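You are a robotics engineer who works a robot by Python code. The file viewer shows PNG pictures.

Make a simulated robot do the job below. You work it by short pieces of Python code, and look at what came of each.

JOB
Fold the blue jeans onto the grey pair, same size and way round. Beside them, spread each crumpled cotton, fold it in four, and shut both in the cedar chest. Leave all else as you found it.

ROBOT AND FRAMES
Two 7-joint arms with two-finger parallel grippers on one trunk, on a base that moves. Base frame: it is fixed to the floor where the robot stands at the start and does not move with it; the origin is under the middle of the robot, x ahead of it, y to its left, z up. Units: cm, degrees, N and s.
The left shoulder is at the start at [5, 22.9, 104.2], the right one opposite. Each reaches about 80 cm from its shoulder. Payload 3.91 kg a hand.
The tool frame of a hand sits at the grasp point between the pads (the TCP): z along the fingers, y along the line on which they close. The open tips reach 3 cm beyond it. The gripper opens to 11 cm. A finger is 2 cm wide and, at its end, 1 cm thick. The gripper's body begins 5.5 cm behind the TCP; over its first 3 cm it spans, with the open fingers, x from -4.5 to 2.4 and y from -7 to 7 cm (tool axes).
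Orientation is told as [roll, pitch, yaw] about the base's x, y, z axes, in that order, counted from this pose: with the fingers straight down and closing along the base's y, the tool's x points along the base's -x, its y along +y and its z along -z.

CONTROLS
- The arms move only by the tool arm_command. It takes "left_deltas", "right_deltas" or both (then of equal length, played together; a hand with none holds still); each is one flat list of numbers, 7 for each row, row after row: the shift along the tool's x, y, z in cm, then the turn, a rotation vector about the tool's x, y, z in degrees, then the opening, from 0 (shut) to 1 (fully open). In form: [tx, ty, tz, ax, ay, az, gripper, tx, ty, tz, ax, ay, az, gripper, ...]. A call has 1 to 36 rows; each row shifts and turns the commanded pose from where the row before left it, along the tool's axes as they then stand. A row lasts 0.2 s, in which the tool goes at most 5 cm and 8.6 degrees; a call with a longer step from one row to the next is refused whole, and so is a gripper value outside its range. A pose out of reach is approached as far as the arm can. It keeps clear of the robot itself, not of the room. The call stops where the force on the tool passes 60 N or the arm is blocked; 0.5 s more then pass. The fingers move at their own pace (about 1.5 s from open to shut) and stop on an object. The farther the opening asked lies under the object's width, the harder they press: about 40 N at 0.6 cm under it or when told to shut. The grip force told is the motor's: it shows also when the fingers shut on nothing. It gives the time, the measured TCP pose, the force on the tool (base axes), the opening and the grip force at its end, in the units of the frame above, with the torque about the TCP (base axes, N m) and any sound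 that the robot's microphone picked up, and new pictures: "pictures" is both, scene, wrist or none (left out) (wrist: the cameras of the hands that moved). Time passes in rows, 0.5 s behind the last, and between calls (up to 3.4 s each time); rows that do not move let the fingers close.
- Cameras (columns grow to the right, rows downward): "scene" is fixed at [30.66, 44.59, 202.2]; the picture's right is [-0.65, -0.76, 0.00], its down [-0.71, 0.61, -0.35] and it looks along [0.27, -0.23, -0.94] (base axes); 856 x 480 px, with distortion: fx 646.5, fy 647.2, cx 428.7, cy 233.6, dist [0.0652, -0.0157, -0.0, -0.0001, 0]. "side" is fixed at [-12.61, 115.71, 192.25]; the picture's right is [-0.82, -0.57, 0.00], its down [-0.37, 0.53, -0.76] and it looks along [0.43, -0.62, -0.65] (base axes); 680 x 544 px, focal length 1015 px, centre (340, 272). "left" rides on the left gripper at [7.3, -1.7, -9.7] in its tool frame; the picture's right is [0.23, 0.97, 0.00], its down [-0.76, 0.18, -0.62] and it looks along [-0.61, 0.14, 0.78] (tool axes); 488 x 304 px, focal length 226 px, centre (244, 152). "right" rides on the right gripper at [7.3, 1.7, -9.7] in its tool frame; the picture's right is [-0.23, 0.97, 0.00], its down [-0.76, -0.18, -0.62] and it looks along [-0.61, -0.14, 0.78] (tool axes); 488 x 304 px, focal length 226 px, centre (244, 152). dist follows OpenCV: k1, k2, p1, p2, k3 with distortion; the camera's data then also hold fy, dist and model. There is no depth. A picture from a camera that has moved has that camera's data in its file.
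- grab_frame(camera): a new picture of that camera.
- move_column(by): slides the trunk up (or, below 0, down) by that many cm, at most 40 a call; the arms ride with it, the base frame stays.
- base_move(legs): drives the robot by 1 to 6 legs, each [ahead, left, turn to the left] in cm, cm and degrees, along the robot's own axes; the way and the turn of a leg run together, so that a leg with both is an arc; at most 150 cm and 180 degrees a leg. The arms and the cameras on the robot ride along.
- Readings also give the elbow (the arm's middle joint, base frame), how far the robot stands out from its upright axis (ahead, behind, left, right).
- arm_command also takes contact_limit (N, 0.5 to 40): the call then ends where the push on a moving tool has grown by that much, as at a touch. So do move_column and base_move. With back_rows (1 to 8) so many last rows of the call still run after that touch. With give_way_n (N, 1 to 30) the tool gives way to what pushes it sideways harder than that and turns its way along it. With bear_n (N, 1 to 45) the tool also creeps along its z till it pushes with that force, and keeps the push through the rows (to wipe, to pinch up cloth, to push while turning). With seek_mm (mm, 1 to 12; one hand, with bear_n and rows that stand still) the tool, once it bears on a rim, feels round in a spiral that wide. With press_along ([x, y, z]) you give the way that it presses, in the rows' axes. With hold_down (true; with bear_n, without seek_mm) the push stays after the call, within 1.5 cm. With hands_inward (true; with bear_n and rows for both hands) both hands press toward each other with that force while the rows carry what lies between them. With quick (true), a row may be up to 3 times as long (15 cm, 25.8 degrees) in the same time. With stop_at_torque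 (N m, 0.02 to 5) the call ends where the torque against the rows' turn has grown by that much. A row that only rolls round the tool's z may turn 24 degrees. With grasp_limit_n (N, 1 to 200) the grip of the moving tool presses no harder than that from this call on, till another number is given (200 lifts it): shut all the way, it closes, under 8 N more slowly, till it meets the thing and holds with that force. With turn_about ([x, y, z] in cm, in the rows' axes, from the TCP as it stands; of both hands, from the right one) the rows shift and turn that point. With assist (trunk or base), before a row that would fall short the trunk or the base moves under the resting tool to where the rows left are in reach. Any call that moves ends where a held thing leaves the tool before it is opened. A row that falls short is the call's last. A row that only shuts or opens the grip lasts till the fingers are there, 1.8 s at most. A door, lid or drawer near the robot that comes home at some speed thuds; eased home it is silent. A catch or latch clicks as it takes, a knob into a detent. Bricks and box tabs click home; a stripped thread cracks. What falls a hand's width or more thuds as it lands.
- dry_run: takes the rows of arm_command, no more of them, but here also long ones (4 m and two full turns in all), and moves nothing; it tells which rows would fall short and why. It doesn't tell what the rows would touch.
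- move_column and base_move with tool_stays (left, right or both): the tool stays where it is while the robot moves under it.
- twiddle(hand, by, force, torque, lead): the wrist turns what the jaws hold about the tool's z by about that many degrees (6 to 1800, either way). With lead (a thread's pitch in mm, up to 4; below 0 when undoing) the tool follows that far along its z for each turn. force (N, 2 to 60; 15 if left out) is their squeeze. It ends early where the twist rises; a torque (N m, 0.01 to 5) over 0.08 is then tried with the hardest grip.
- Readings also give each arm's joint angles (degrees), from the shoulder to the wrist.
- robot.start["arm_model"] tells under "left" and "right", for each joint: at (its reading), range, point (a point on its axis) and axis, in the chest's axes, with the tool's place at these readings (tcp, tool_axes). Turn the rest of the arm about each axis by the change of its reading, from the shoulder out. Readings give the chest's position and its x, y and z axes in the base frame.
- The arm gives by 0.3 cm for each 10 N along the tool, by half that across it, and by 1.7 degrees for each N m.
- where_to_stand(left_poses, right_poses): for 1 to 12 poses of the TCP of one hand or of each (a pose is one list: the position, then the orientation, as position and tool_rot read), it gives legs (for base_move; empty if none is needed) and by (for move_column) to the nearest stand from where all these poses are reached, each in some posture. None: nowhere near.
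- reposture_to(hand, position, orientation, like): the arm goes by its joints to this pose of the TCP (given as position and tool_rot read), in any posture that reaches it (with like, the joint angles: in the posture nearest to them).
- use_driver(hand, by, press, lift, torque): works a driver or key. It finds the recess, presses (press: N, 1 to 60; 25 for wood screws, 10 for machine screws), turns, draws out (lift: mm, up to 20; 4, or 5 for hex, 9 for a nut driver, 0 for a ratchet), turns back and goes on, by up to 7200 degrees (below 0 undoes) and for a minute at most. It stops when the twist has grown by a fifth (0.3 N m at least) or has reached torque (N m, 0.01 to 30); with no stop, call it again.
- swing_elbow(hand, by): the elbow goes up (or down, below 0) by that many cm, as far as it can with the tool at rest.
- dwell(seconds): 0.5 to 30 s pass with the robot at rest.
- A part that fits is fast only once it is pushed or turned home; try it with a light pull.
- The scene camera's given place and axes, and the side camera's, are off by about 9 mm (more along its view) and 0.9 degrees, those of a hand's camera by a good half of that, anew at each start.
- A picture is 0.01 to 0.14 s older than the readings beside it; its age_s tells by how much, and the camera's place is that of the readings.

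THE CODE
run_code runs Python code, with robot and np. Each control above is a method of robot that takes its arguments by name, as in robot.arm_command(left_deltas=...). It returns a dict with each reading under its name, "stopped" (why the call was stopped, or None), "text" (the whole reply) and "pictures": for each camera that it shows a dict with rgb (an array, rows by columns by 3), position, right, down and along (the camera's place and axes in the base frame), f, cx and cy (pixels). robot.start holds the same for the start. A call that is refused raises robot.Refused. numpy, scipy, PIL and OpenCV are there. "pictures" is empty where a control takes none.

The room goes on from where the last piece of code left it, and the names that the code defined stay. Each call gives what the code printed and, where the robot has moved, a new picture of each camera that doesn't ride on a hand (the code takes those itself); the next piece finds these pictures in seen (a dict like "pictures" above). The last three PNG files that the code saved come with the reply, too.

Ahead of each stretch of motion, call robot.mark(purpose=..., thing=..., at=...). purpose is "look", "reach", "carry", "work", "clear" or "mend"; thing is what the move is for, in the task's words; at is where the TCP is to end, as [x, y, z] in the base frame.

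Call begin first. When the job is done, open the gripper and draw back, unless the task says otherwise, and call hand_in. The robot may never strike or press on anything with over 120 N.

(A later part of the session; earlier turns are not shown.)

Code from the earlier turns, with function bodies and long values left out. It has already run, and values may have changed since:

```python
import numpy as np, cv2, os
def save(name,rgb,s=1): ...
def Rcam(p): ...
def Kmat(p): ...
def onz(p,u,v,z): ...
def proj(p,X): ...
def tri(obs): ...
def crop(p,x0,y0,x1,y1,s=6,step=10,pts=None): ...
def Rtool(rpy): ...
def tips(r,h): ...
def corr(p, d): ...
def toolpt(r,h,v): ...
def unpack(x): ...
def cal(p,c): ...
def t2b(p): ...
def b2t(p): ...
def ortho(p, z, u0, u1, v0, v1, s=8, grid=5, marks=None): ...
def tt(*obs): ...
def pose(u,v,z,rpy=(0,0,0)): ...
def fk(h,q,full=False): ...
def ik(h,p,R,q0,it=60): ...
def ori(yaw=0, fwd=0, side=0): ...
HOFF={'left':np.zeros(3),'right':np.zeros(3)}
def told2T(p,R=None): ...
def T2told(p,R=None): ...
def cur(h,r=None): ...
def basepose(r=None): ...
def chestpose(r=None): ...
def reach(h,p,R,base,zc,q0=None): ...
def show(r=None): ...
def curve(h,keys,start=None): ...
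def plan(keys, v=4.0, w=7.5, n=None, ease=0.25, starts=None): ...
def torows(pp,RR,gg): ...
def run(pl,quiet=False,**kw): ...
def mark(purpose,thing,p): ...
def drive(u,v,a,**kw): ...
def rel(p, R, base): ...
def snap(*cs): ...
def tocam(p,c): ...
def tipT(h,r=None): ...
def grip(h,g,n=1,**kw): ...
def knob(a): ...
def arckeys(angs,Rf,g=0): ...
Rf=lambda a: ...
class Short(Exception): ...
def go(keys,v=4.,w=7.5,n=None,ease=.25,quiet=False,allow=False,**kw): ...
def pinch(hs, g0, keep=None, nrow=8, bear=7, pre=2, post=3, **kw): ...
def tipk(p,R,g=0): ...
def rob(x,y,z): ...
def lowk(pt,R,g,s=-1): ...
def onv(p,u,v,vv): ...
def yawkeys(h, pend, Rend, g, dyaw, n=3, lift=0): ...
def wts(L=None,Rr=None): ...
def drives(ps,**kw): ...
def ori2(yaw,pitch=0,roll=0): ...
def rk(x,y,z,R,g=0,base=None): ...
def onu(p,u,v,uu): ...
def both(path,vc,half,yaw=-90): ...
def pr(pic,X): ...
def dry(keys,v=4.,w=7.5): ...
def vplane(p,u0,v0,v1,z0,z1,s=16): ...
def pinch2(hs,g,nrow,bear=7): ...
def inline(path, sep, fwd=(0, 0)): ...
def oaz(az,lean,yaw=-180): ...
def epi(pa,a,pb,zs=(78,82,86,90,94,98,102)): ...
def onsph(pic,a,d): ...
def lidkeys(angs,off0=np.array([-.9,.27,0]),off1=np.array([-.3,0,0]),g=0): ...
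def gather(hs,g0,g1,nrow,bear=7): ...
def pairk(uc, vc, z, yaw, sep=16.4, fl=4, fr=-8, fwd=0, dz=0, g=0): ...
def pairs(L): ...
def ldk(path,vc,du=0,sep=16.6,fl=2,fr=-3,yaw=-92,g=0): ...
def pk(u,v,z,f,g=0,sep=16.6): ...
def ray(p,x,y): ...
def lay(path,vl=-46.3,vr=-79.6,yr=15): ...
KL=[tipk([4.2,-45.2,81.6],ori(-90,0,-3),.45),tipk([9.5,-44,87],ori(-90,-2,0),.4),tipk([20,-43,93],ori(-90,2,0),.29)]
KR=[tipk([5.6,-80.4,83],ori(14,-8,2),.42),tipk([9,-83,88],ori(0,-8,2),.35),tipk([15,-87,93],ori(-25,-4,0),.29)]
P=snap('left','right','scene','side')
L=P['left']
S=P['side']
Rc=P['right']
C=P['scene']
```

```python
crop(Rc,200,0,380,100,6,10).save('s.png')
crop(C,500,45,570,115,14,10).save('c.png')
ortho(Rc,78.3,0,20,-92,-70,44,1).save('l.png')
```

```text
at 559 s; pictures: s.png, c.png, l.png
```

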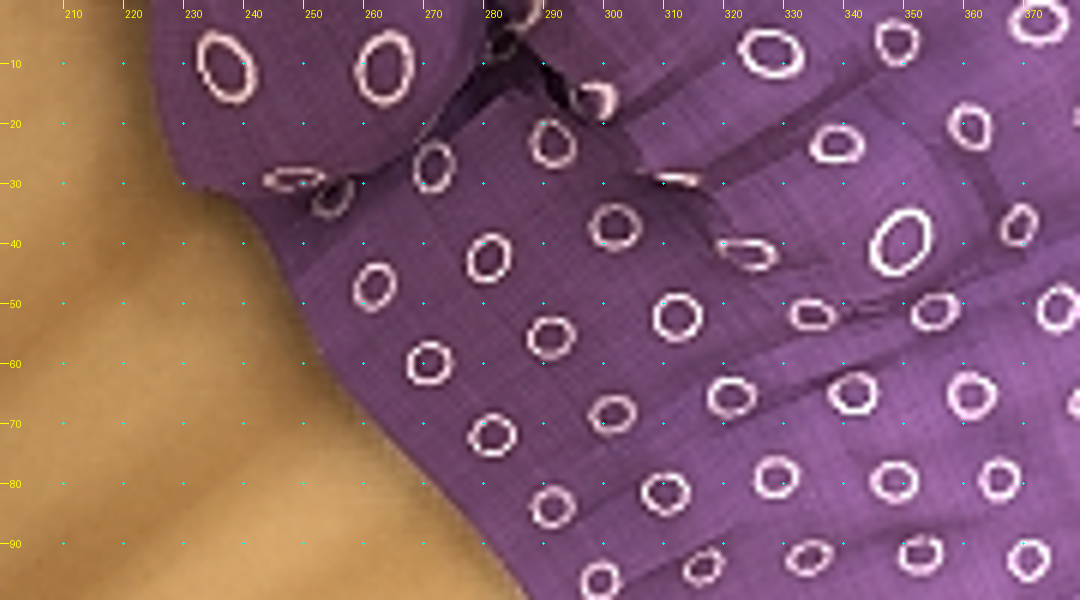

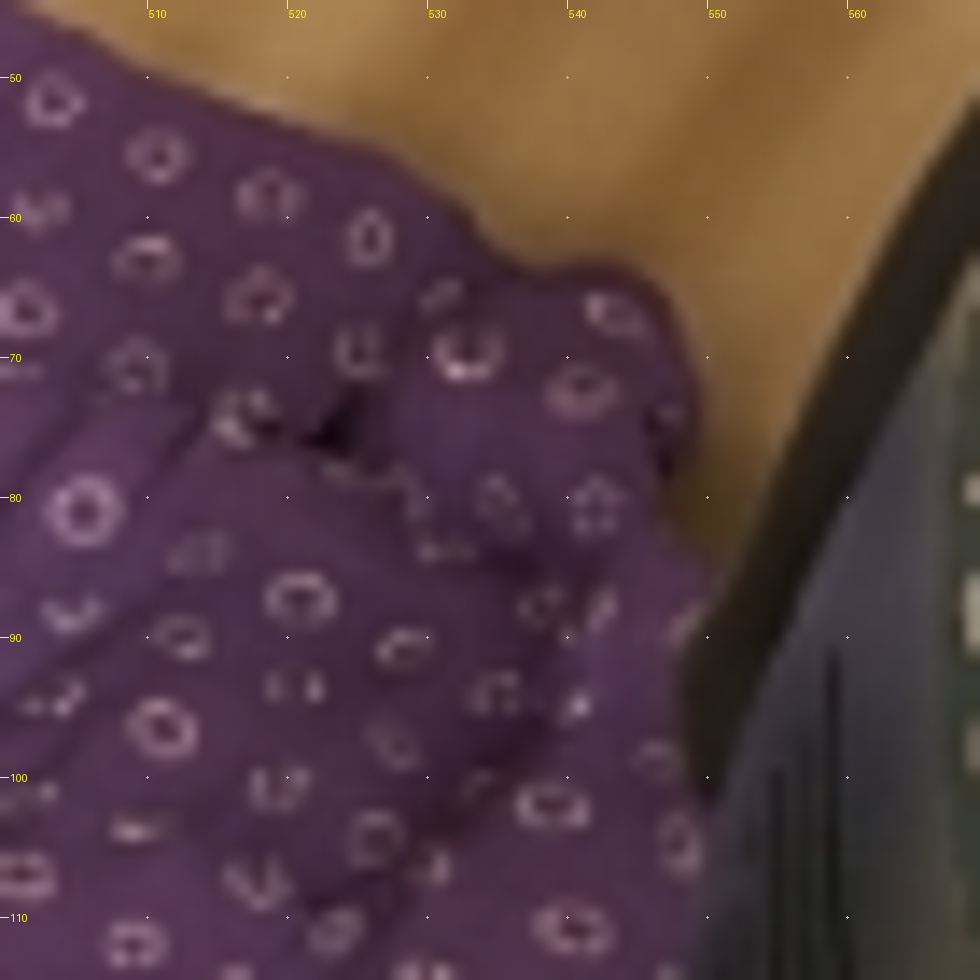

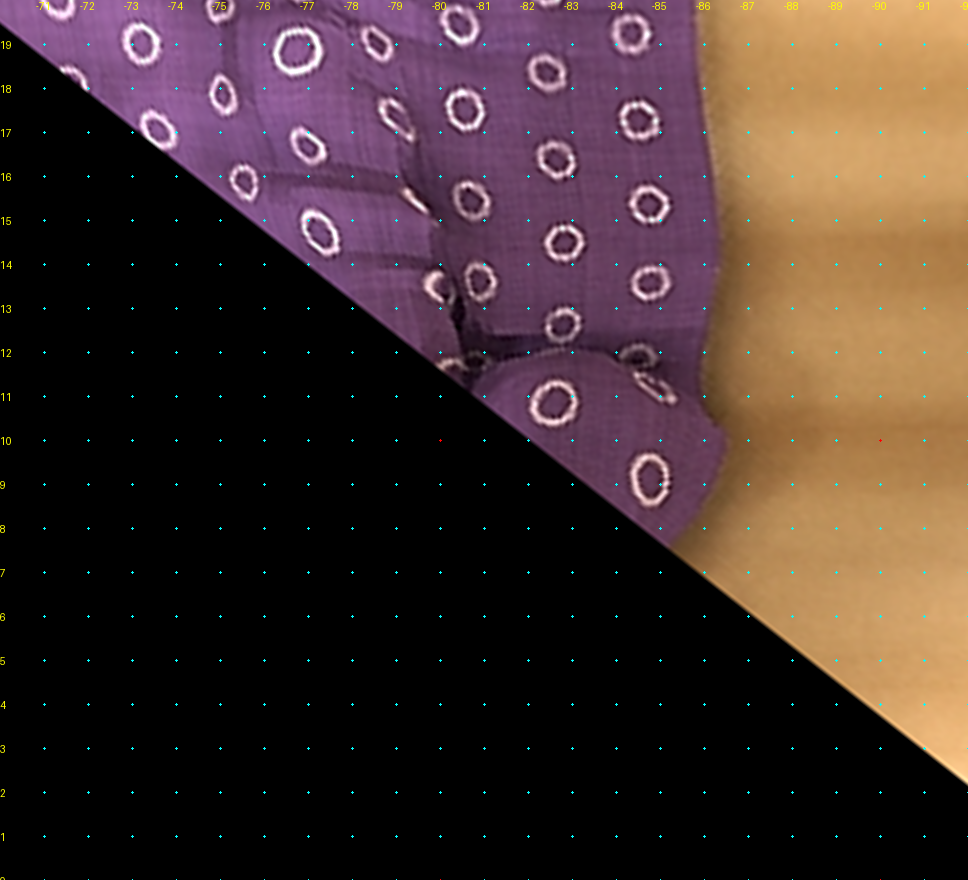

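```python
HOFF['right']=HOFF['right']+np.array([0,-.6,0])
mark('reach','purple cotton corner',[6,-85,89])
go({'right':[tipk([6.5,-85.5,86.5],ori(-15,-13,0),.35)]},v=2.5,w=6)
R6=snap('right')['right']
save('s.png',R6['rgb'],2.4)
ortho(R6,78.3,-2,18,-94,-72,44,1).save('l.png')
```

```text
t 561.2 stopped: None base [-17.  -59.2   1.8] chest z 119.24
  left [ 19.96 -43.04  96.  ] z [ 0.03 -0.   -1.  ] y [1.   0.   0.03] F [-0.   0.2  0.3] open 3.18 grip 0.1 q [89.2, 47.8, -97.8, 122.7, 83.3, -82.6, -16.0] elb [  9. -14. 119.]
  right [  7.19 -85.5   89.44] z [-0.22  0.01 -0.97] y [ 0.25  0.97 -0.05] F [0.5 0.4 0.7] open 3.92 grip 0.1 q [88.8, 72.8, -117.5, 138.2, -99.6, 76.0, -97.7] elb [   0. -111.  118.]
  right joints allow a turn about the tool's z of [270.0, -70.0]
  stops so far 1
at 561 s; pictures: scene, side, s.png, l.png
```

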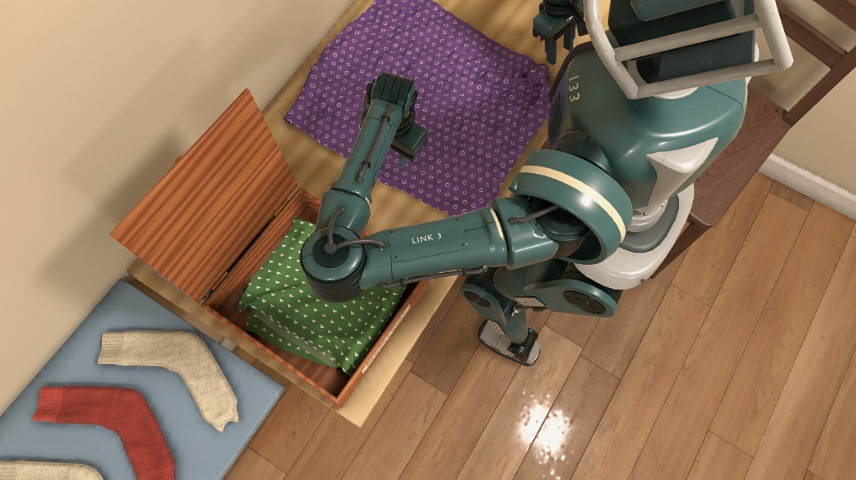

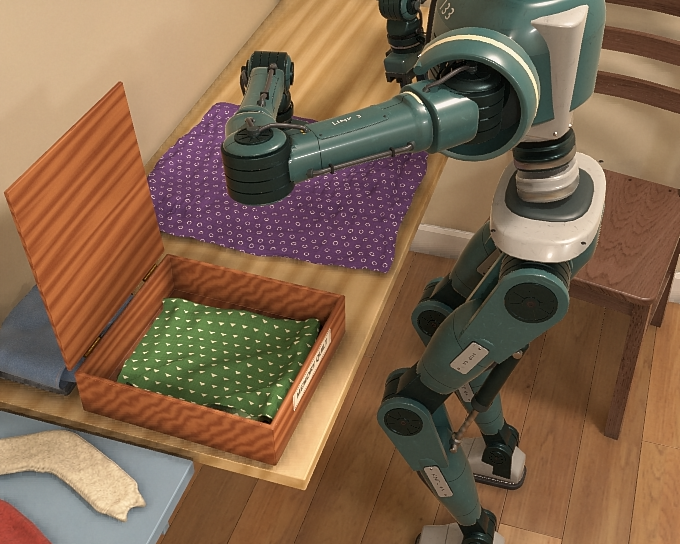

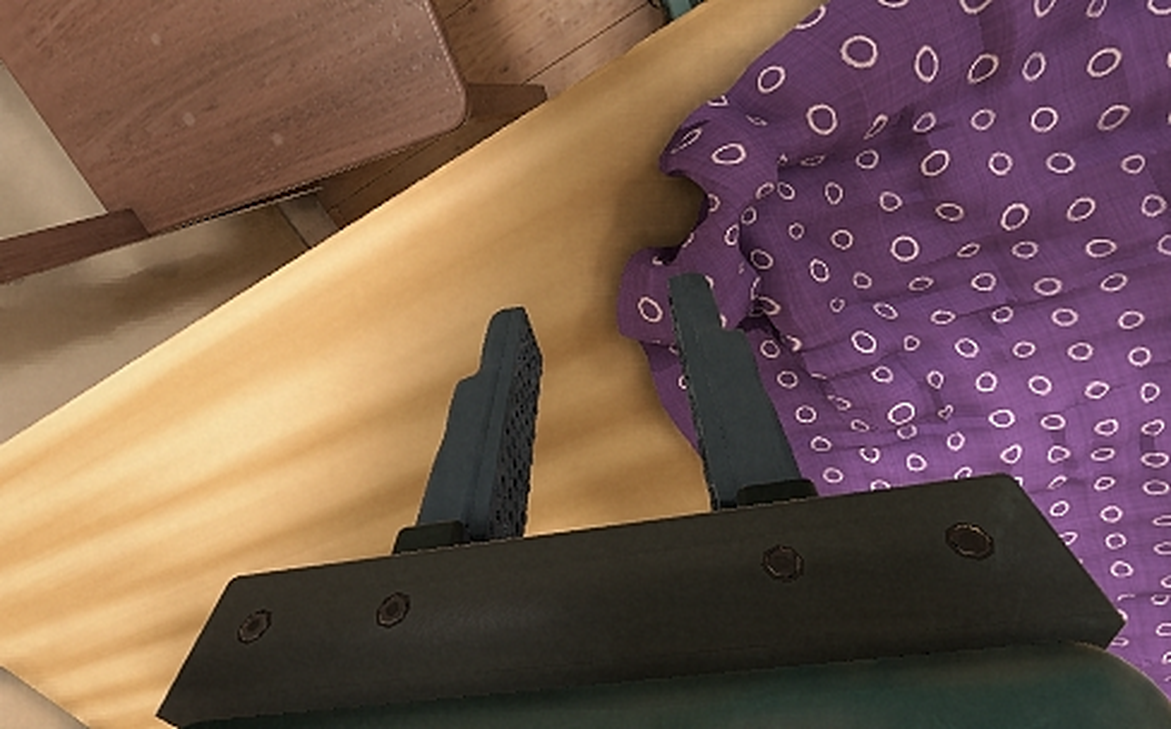

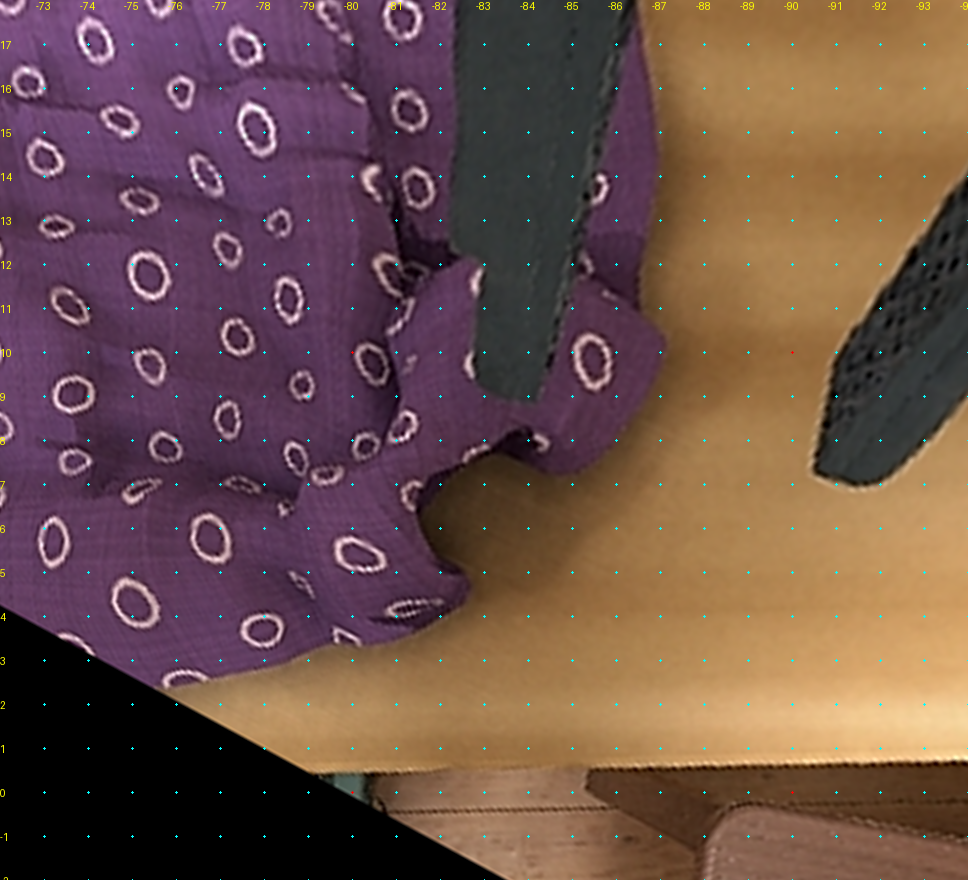

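```python
Rc['position']=t2b(b2t(Rc['position'])+[0,-.6,0])
print(tt((R6,270.3,128),(Rc,237.3,10.5),(C,543.5,67)),tt((R6,303.5,64),(C,538.5,102)),tt((R6,303.5,64),(C,542,88)))
print(tt((R6,258,139),(Rc,229,30)))
Rk=ori(-90,-14,0)
print(reach('right',tipk([9.8,-85.3,79.3],Rk)[0],Rk,basepose(),119.2))
Rk2=ori(-90,-40,-12)
print(reach('right',tipk([8,-86.5,84],Rk2)[0],Rk2,basepose(),119.2))
crop(R6,245,30,345,165,7,10).save('s.png')
```

```text
(array([  8.9, -85.2,  80.1]), [0.19, 0.19, 0.37]) (array([  5.9, -79.9,  75.1]), [0.0, 0.0]) (array([  5.7, -80.3,  79.9]), [0.53, 0.53])
(array([  9.9, -87. ,  79.3]), [0.06, 0.06])
(array([  79.,   65., -118.,  123., -103.,   68.,  -28.]), 0.0, array([   4., -109.,  115.]))
(array([  83.,   52., -118.,  111.,  -78.,   91.,  -36.]), 0.01, array([  10., -105.,  116.]))
at 561 s; pictures: s.png
```

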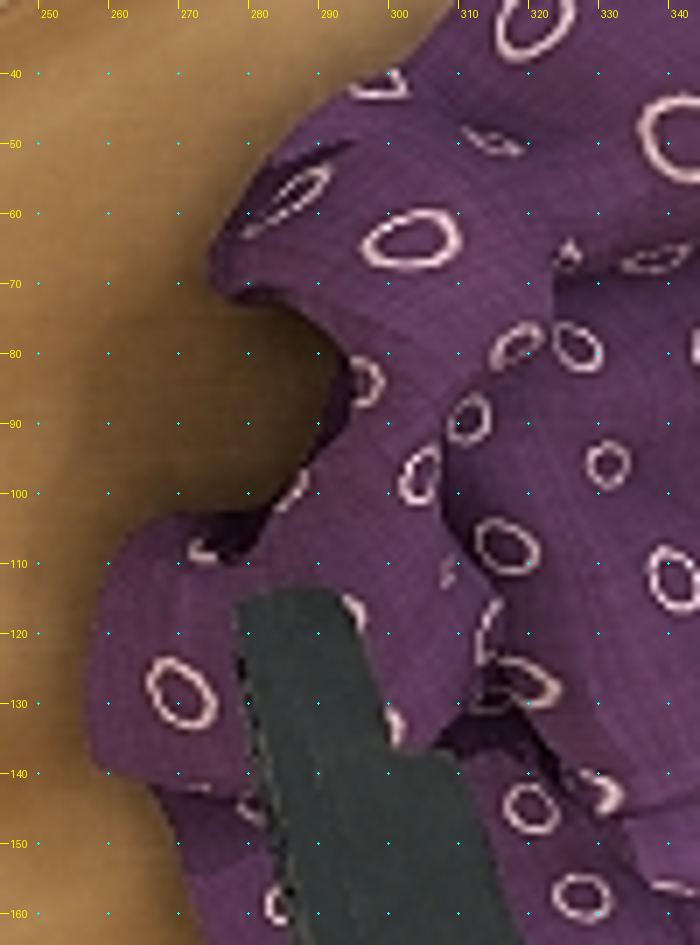

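```python
mark('work','purple cotton corner',[9.5,-85.6,82])
Rk=ori(-90,-6,0)
go({'right':[tipk([8.4,-85.6,85],ori(-60,-9,0),.5),tipk([9.2,-85.6,82],Rk,.52),tipk([9.2,-85.6,79.1],Rk,.52)]},v=2,w=7,quiet=True)
grip('right',0,n=1)
go({'right':[tipk([9,-86,82],ori(-90,-16,-4),0),tipk([7.5,-87,85],ori(-90,-32,-8),0)]},v=1.5,w=5)
P=snap('left','right','scene','side')
L=P['left'];S=P['side'];Rc=P['right'];C=P['scene']
save('s.png',Rc['rgb'],2.4);crop(C,490,20,580,115,10,10).save('c.png')
```

```text
t 566.1 stopped: None base [-17.  -59.2   1.8] chest z 119.26
  left [ 19.96 -43.03  96.01] z [ 0.03 -0.   -1.  ] y [1.   0.   0.03] F [-0.1  0.4  0.3] open 3.18 grip 0.0 q [89.2, 47.8, -97.8, 122.7, 83.3, -82.6, -16.0] elb [  9. -14. 119.]
  right [  9.54 -85.53  82.11] z [-0.1  -0.   -0.99] y [ 0.99  0.   -0.1 ] F [0.6 0.6 1.6] open 0.18 grip 40.0 q [75.5, 67.5, -117.3, 130.3, -117.2, 66.3, -19.0] elb [   2. -109.  115.]
  left_mean force [0.03, 0.32, 0.28]
  right_mean force [0.27, 0.44, 1.0]
  right joints allow a turn about the tool's z of [190.0, -160.0]
  stops so far 1
t 568.0 stopped: None base [-17.  -59.2   1.8] chest z 119.38
  left [ 19.96 -43.04  96.  ] z [ 0.03 -0.   -1.  ] y [1.   0.   0.03] F [0.  0.4 0.3] open 3.18 grip 0.0 q [89.1, 47.8, -97.9, 122.7, 83.2, -82.5, -16.0] elb [  9. -14. 119.]
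  right [  9.13 -86.68  87.47] z [-0.53 -0.13 -0.84] y [ 0.85 -0.   -0.53] F [0.7 0.4 0.3] open 0.18 grip 39.6 q [83.3, 59.3, -115.0, 119.2, -83.8, 87.4, -31.7] elb [   6. -107.  116.]
  right joints allow a turn about the tool's z of [200.0, -140.0]
  stops so far 1
at 568 s; pictures: scene, side, s.png, c.png
```

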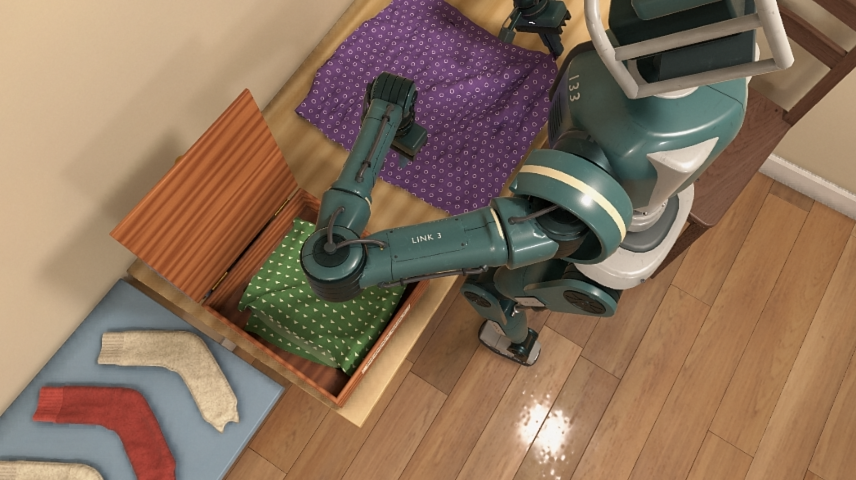

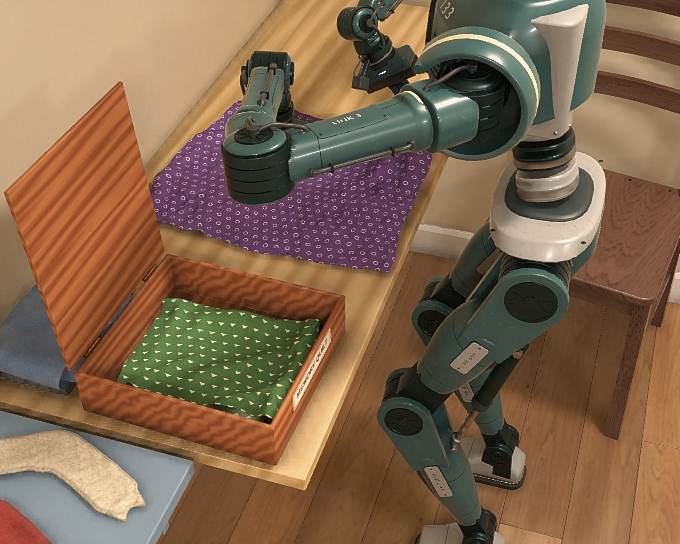

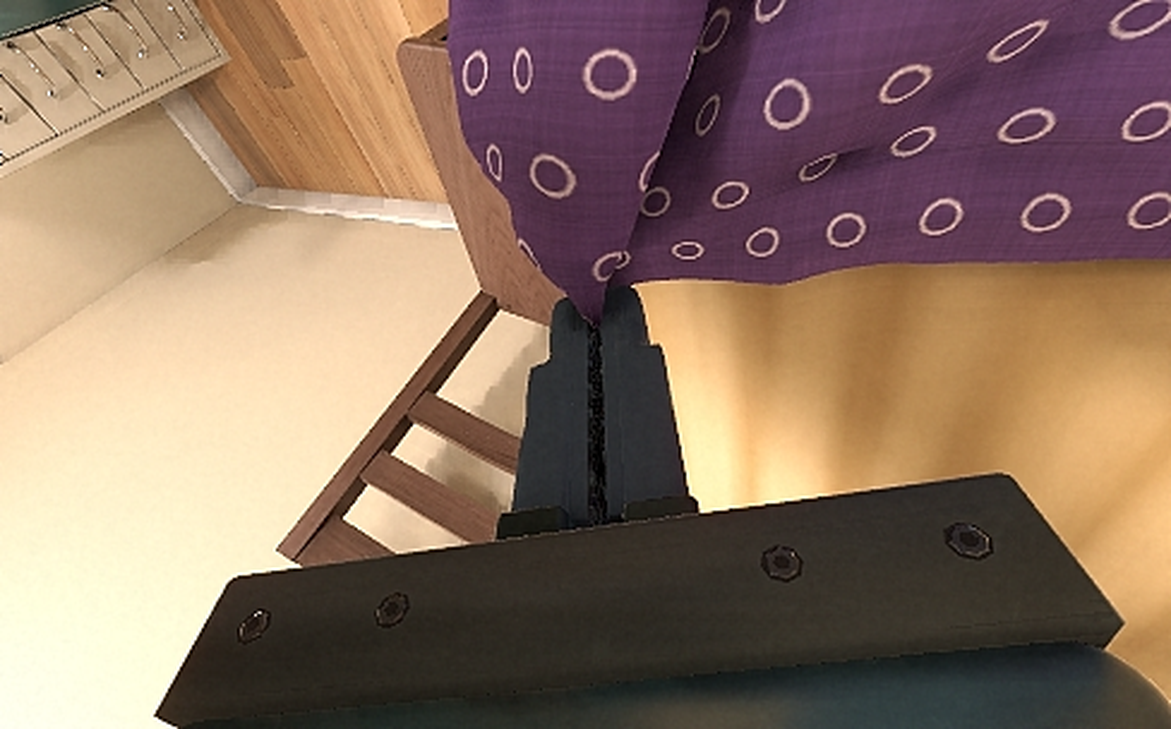

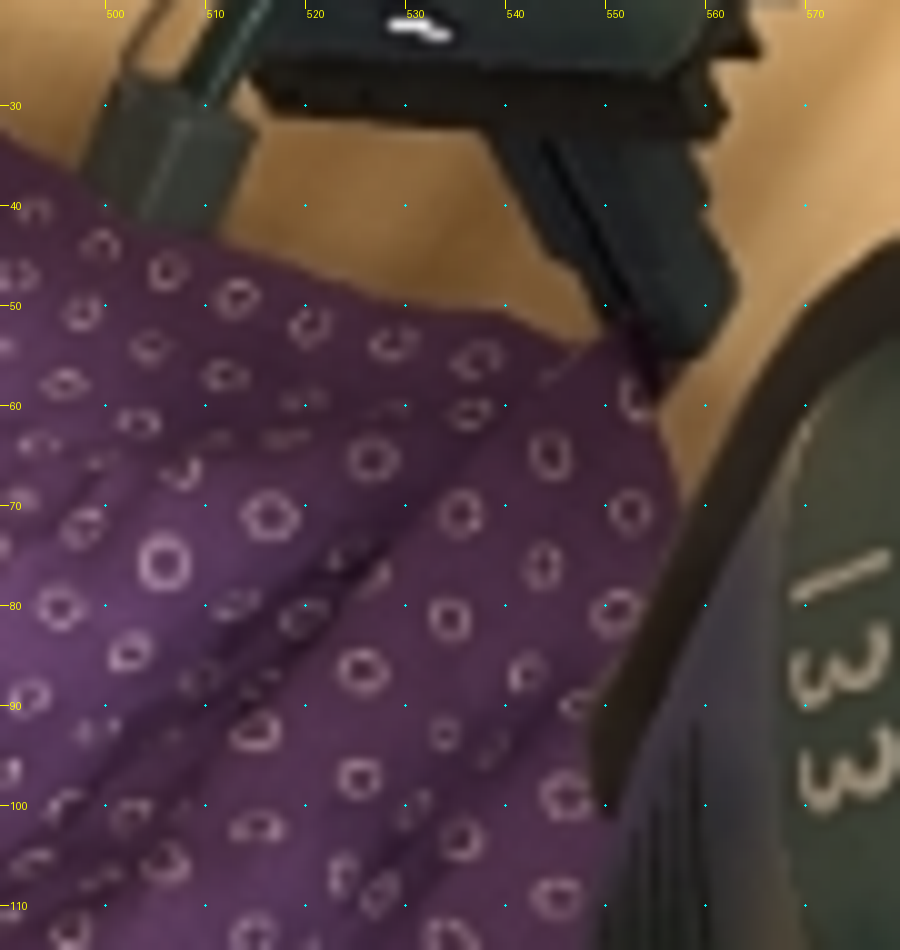

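```python
print(tipT('right').mean(0),pr(C,tipT('right').mean(0)))
for X in ([7.5,-87,80],[5,-87,80],[3,-87,80],[5,-84,80]): print(X,pr(C,X).round(1),pr(Rc,X).round(1))
cs=[(553,59),(552.5,70.5),(551,81),(544.5,65),(543.7,76),(542,87),(535.5,71),(534.5,81.5),(547.5,90),(546,99)]
rs=[(220,105),(206,67),(198,30),(230,73),(218,28),(254,30),(254,110),(271,70)]
for a in rs:
    print(a,[(b,X.tolist(),e[0]) for b in cs for X,e in [tt((Rc,*a),(C,*b))] if e[0]<.5 and 78<X[2]<88])
save('l.png',L['rgb'],2)
```

```text
[  7.54291787 -87.08760056  84.95431486] [556.09401191  49.06139583]
[7.5, -87, 80] [551.5  63.2] [278.1  88.5]
[5, -87, 80] [561.4  68.4] [250.7  85.8]
[3, -87, 80] [569.3  72.5] [231.3  83.8]
[5, -84, 80] [554.9  78.2] [242.1  50.3]
(220, 105) [((553, 59), [6.8, -84.2, 85.7], 0.2)]
(206, 67) [((552.5, 70.5), [5.7, -82.5, 84.6], 0.23), ((544.5, 65), [7.5, -81.5, 86.3], 0.19)]
(198, 30) [((551, 81), [4.8, -80.9, 83.3], 0.25), ((543.7, 76), [6.5, -80.2, 84.8], 0.36)]
(230, 73) [((552.5, 70.5), [5.9, -83.7, 82.9], 0.3), ((544.5, 65), [7.7, -82.5, 85.0], 0.24)]
(218, 28) [((551, 81), [5.1, -81.6, 82.0], 0.04), ((543.7, 76), [6.7, -80.8, 83.7], 0.18), ((535.5, 71), [8.4, -79.9, 85.6], 0.39)]
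(254, 30) [((551, 81), [5.6, -83.2, 79.1], 0.26), ((543.7, 76), [7.1, -82.2, 81.3], 0.07), ((535.5, 71), [8.8, -81.0, 83.7], 0.19)]
(254, 110) [((553, 59), [7.3, -86.2, 83.2], 0.35)]
(271, 70) [((552.5, 70.5), [6.6, -86.1, 79.0], 0.05), ((544.5, 65), [8.2, -84.3, 81.9], 0.03)]
at 568 s; pictures: l.png
```

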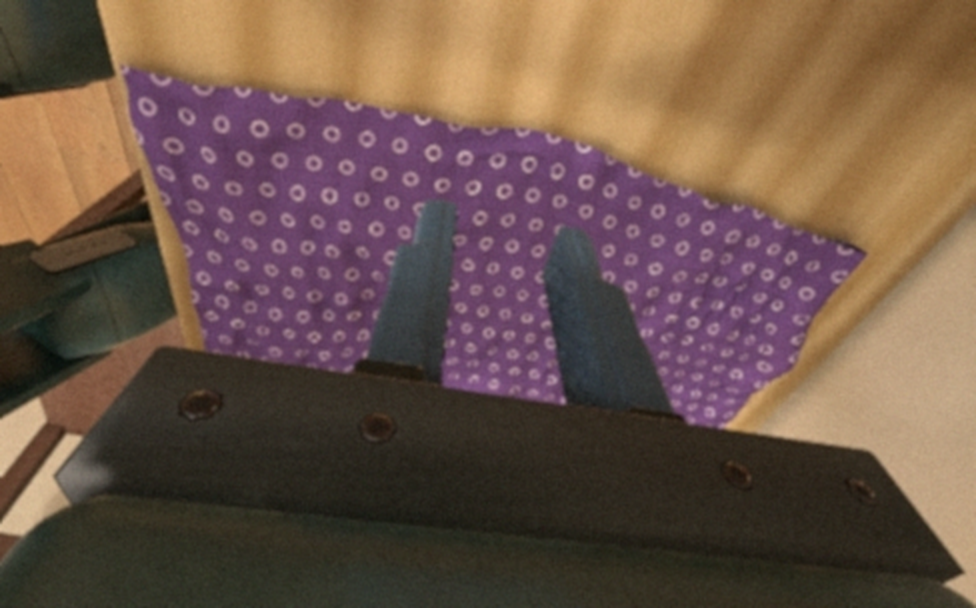

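```python
go({'right':[tipk([13,-83.5,86],ori(-80,-24,-10),0)]},v=1.3,w=4)
P=snap('left','right','scene','side')
L=P['left'];S=P['side'];Rc=P['right'];C=P['scene']
save('s.png',Rc['rgb'],2.4);crop(C,480,20,580,125,9,10).save('c.png')
```

```text
t 570.0 stopped: None base [-17.  -59.2   1.8] chest z 119.38
  left [ 19.97 -43.04  96.  ] z [ 0.03 -0.   -1.  ] y [1.   0.   0.03] F [0.1 0.3 0.2] open 3.18 grip 0.1 q [89.1, 47.8, -97.9, 122.7, 83.2, -82.5, -16.0] elb [  9. -14. 119.]
  right [ 14.19 -82.89  88.74] z [-0.4  -0.17 -0.9 ] y [ 0.89  0.17 -0.43] F [0.5 0.5 0.4] open 0.18 grip 40.2 q [85.2, 50.6, -110.9, 115.6, -85.6, 88.0, -36.0] elb [  10. -104.  117.]
  right joints allow a turn about the tool's z of [210.0, -130.0]
  stops so far 1
at 570 s; pictures: scene, side, s.png, c.png
```

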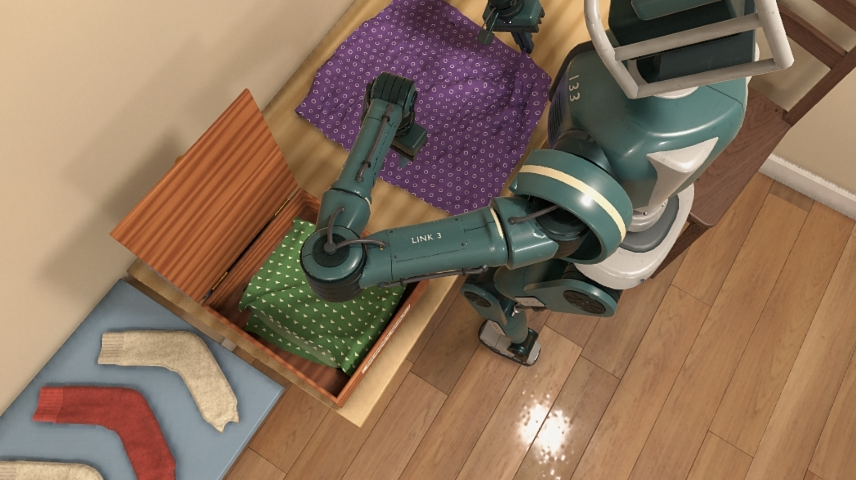

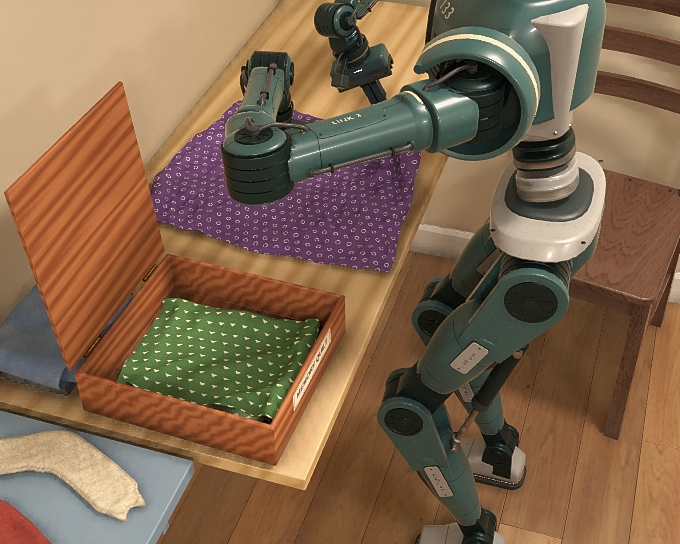

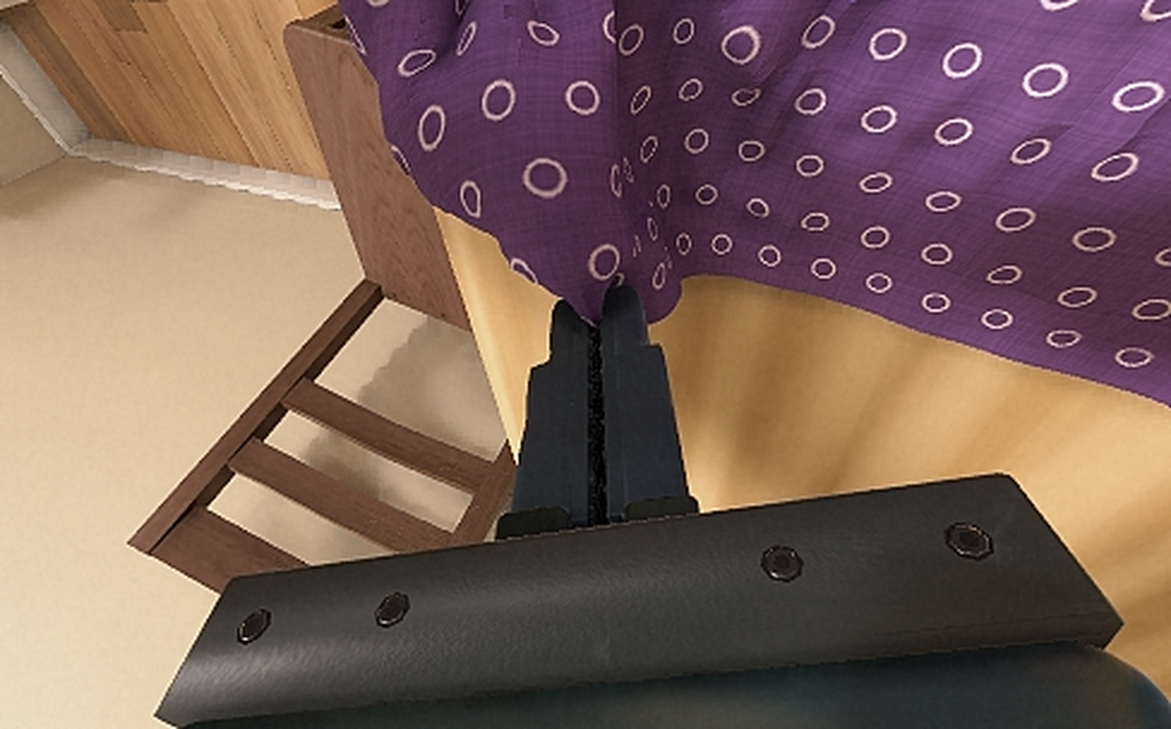

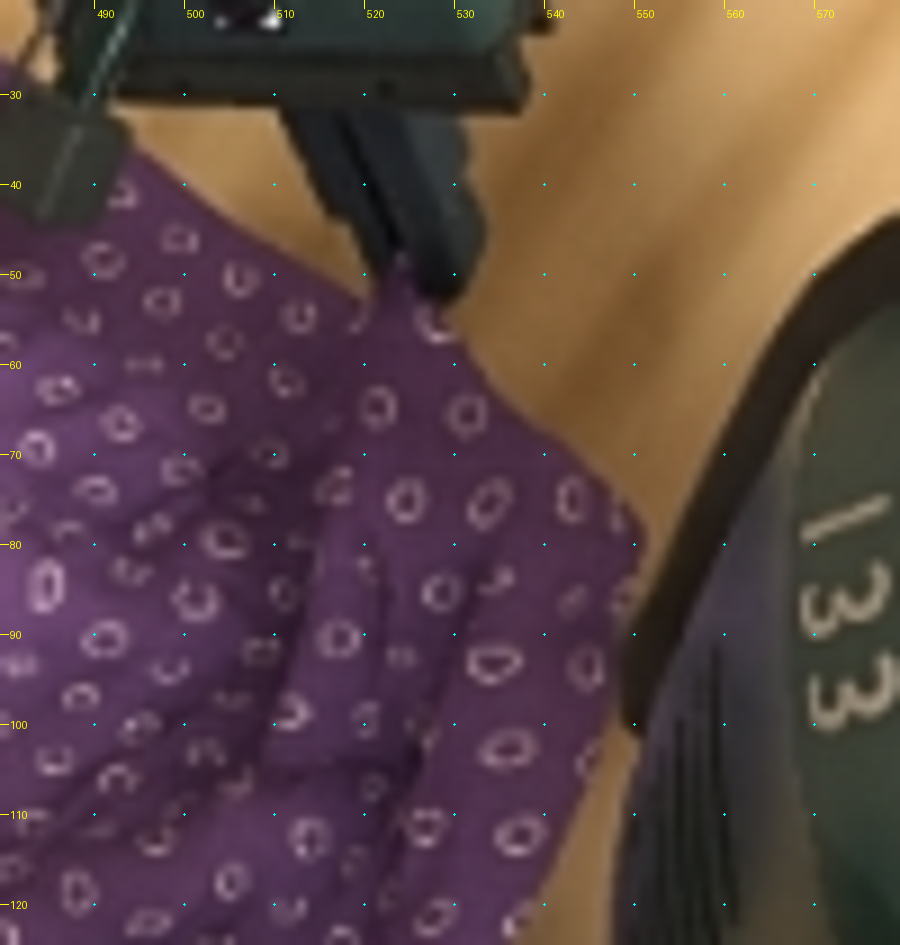

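```python
go({'right':[tipk([14,-82,93],ori(-62,-14,-6),0)]},v=1.6,w=4)
P=snap('left','right','scene','side')
L=P['left'];S=P['side'];Rc=P['right'];C=P['scene']
save('s.png',Rc['rgb'],2.4);crop(C,480,0,580,115,9,10).save('c.png')
```

```text
t 572.0 stopped: None base [-17.  -59.2   1.8] chest z 119.13
  left [ 19.96 -43.03  96.01] z [ 0.03 -0.   -1.  ] y [1.   0.   0.03] F [0.3 0.3 0.3] open 3.18 grip 0.1 q [89.4, 47.9, -97.7, 122.8, 83.5, -82.8, -16.0] elb [  9. -14. 119.]
  right [ 14.58 -81.75  95.9 ] z [-0.24 -0.1  -0.97] y [ 0.84  0.47 -0.26] F [0.6 0.2 0.1] open 0.18 grip 40.0 q [94.9, 56.5, -105.9, 126.8, -83.8, 89.1, -48.2] elb [   8. -106.  120.]
  right joints allow a turn about the tool's z of [220.0, -120.0]
  stops so far 1
at 572 s; pictures: scene, side, s.png, c.png
```

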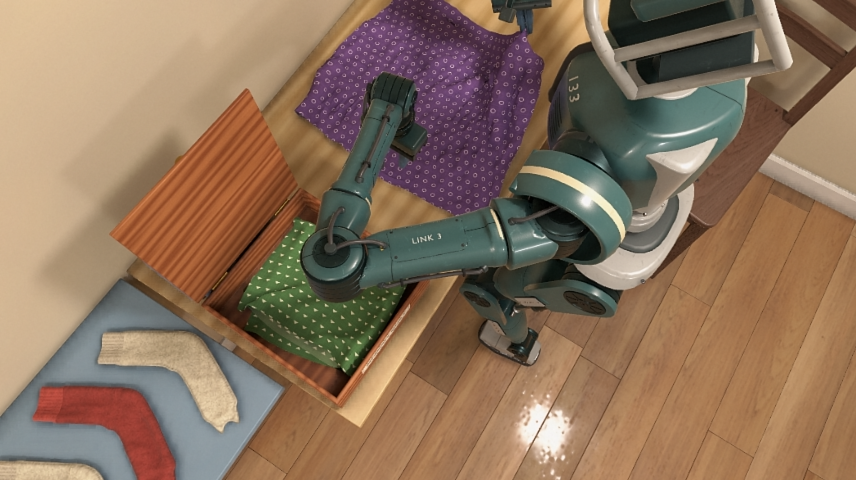

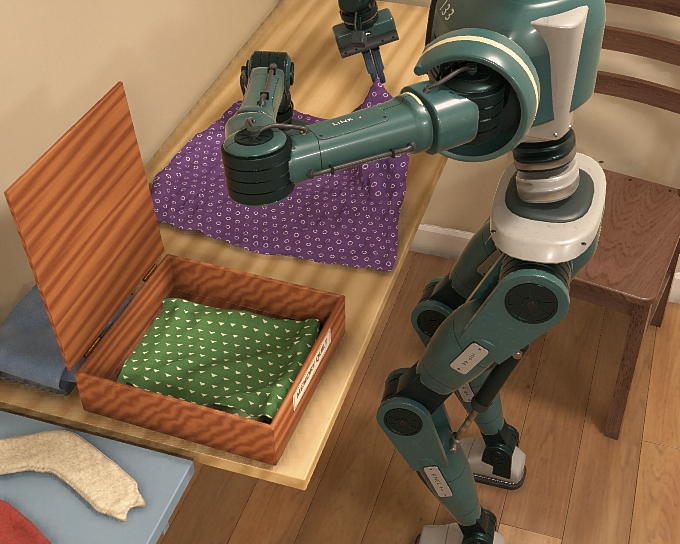

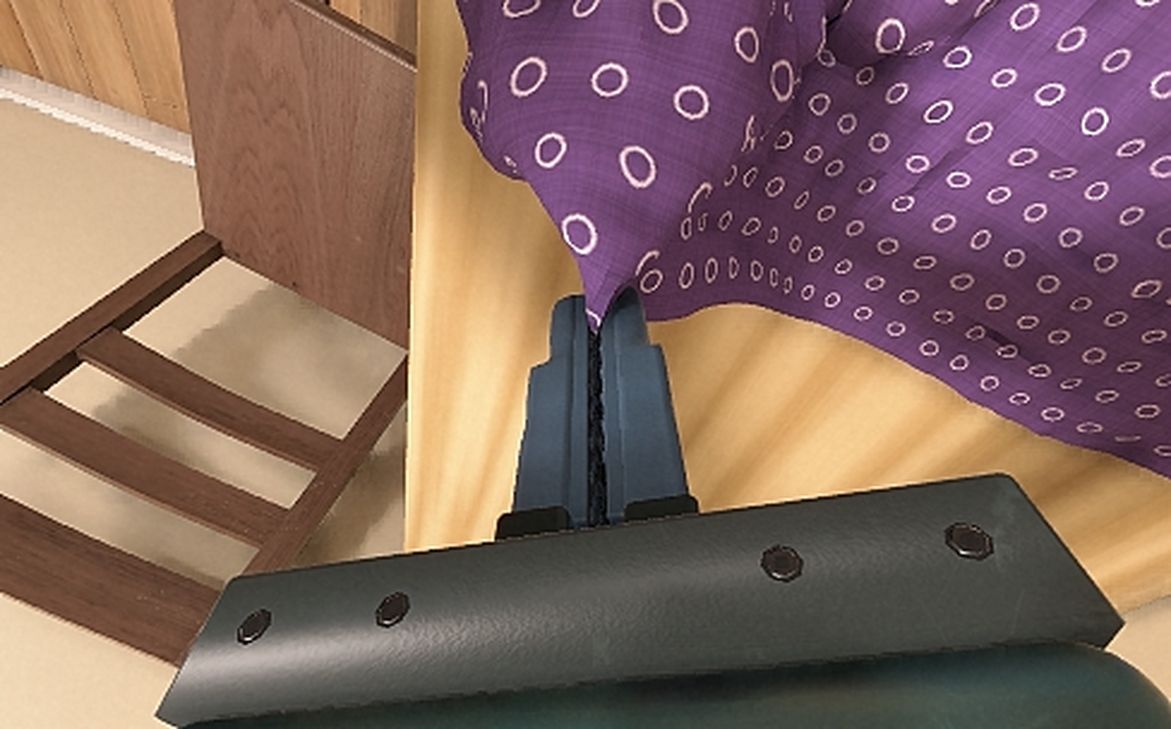

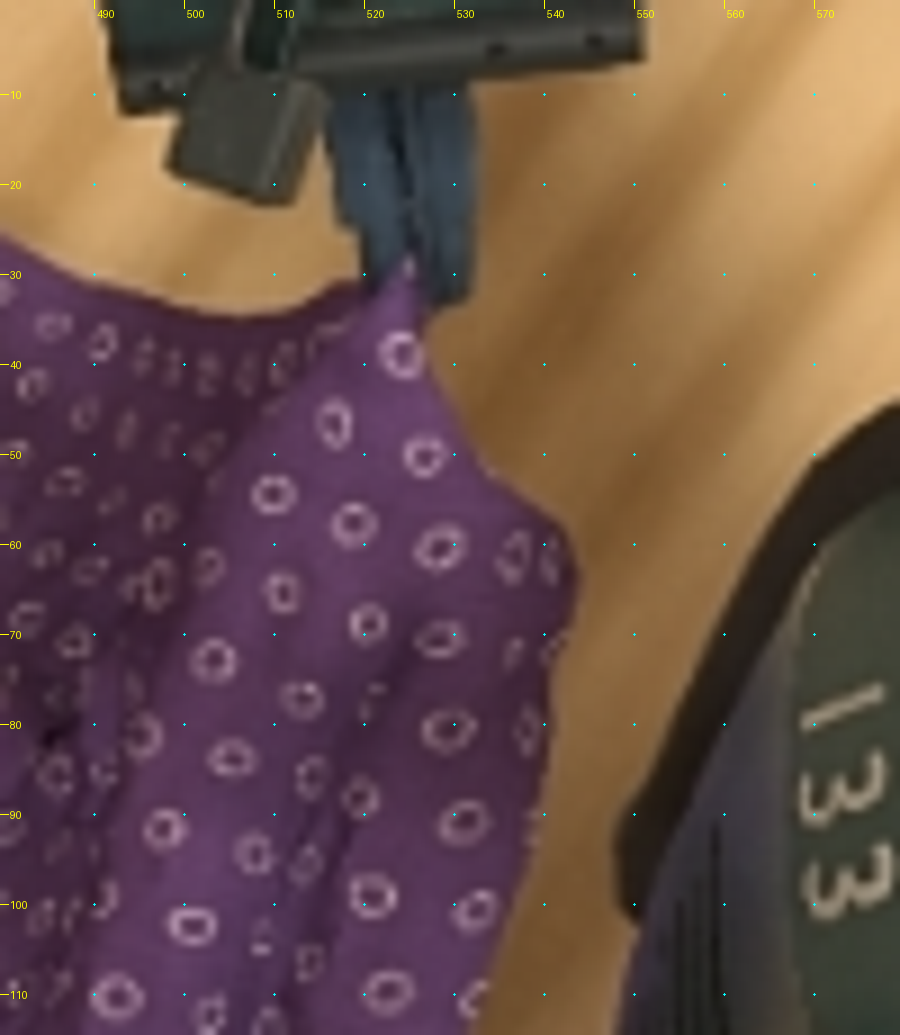

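```python
Rq=ori(-62,-18,-8)
go({'right':[tipk([11.8,-84,93.3],Rq,0)]},v=1.2,quiet=True)
mark('clear','purple cotton corner',[11,-85,97])
go({'right':[tipk([11.6,-84.2,93.4],Rq,.3),tipk([11.2,-84.6,93.8],Rq,.45)]},n=4,ease=0)
P=snap('left','right','scene','side')
L=P['left'];S=P['side'];Rc=P['right'];C=P['scene']
save('s.png',Rc['rgb'],2.4);ortho(C,78,-2,57,-95,-38,15,5).save('c.png')
```

```text
t 574.3 stopped: None base [-17.  -59.2   1.8] chest z 119.13
  left [ 19.96 -43.04  96.01] z [ 0.03 -0.   -1.  ] y [1.   0.   0.03] F [0.2 0.3 0.4] open 3.18 grip 0.2 q [89.4, 47.9, -97.7, 122.8, 83.5, -82.8, -16.0] elb [  9. -14. 119.]
  right [ 12.14 -84.13  96.62] z [-0.3  -0.14 -0.94] y [ 0.82  0.47 -0.34] F [0.4 0.3 0.1] open 4.96 grip 0.0 q [95.6, 60.8, -106.4, 129.7, -81.4, 93.4, -49.6] elb [   6. -108.  120.]
  right joints allow a turn about the tool's z of [220.0, -120.0]
  stops so far 1
at 574 s; pictures: scene, side, s.png, c.png
```

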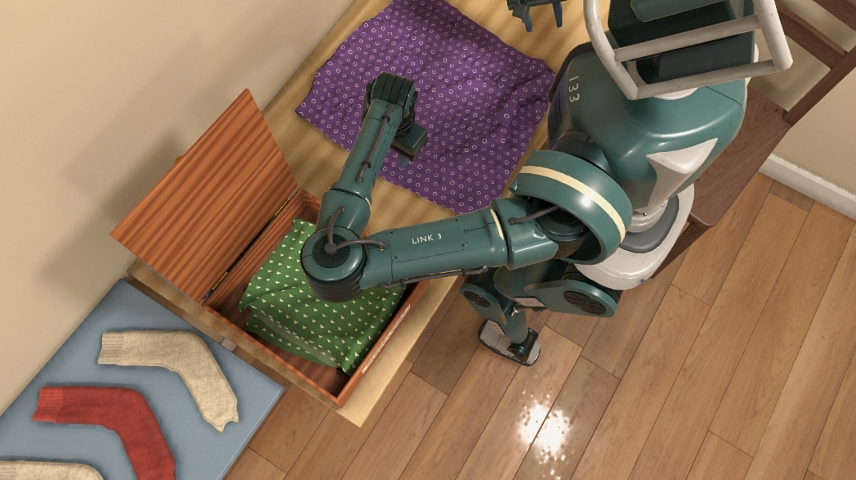

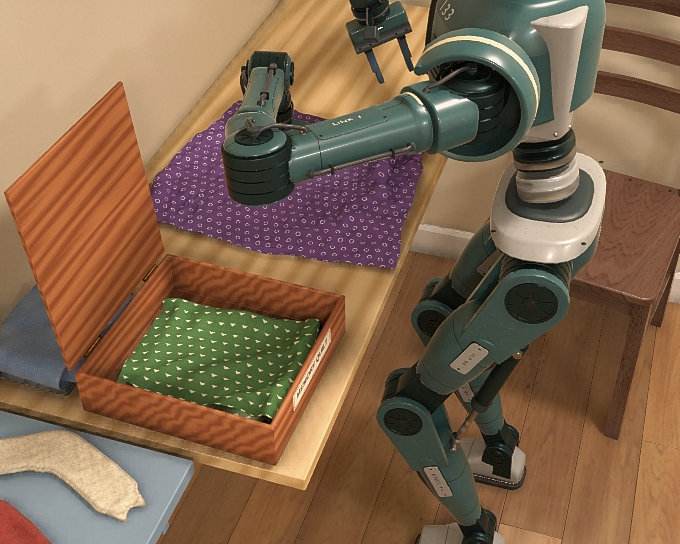

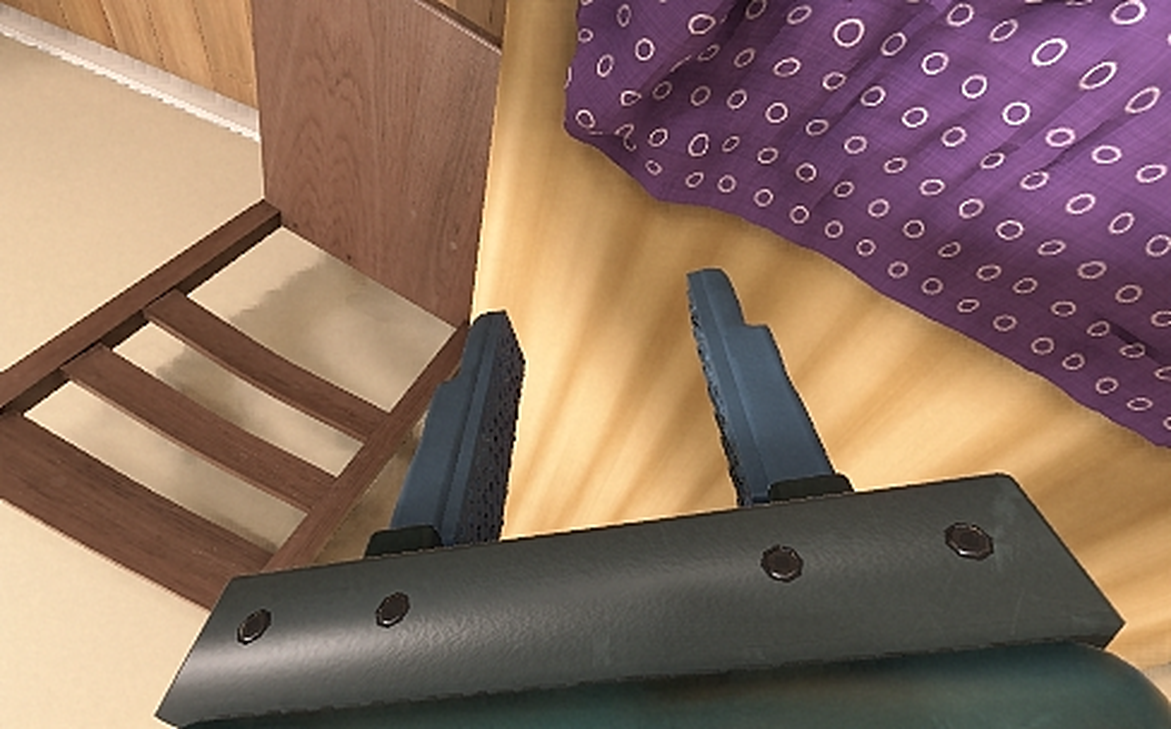

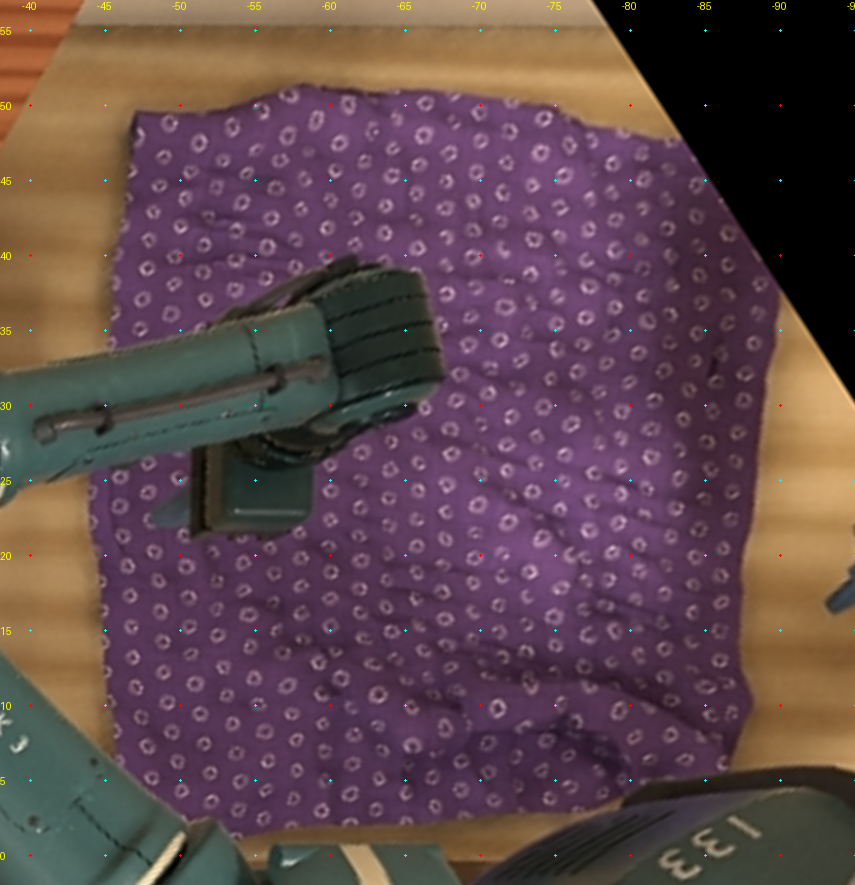

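```python
ims=[snap('right')['right']['rgb'].astype(float) for i in range(3)]
Rc['rgb']=np.mean(ims,0).astype(np.uint8)
crop(Rc,220,0,340,100,9,10).save('s.png')
ortho(Rc,78.3,0,26,-94,-72,36,1).save('l.png')
```

```text
at 574 s; pictures: s.png, l.png
```

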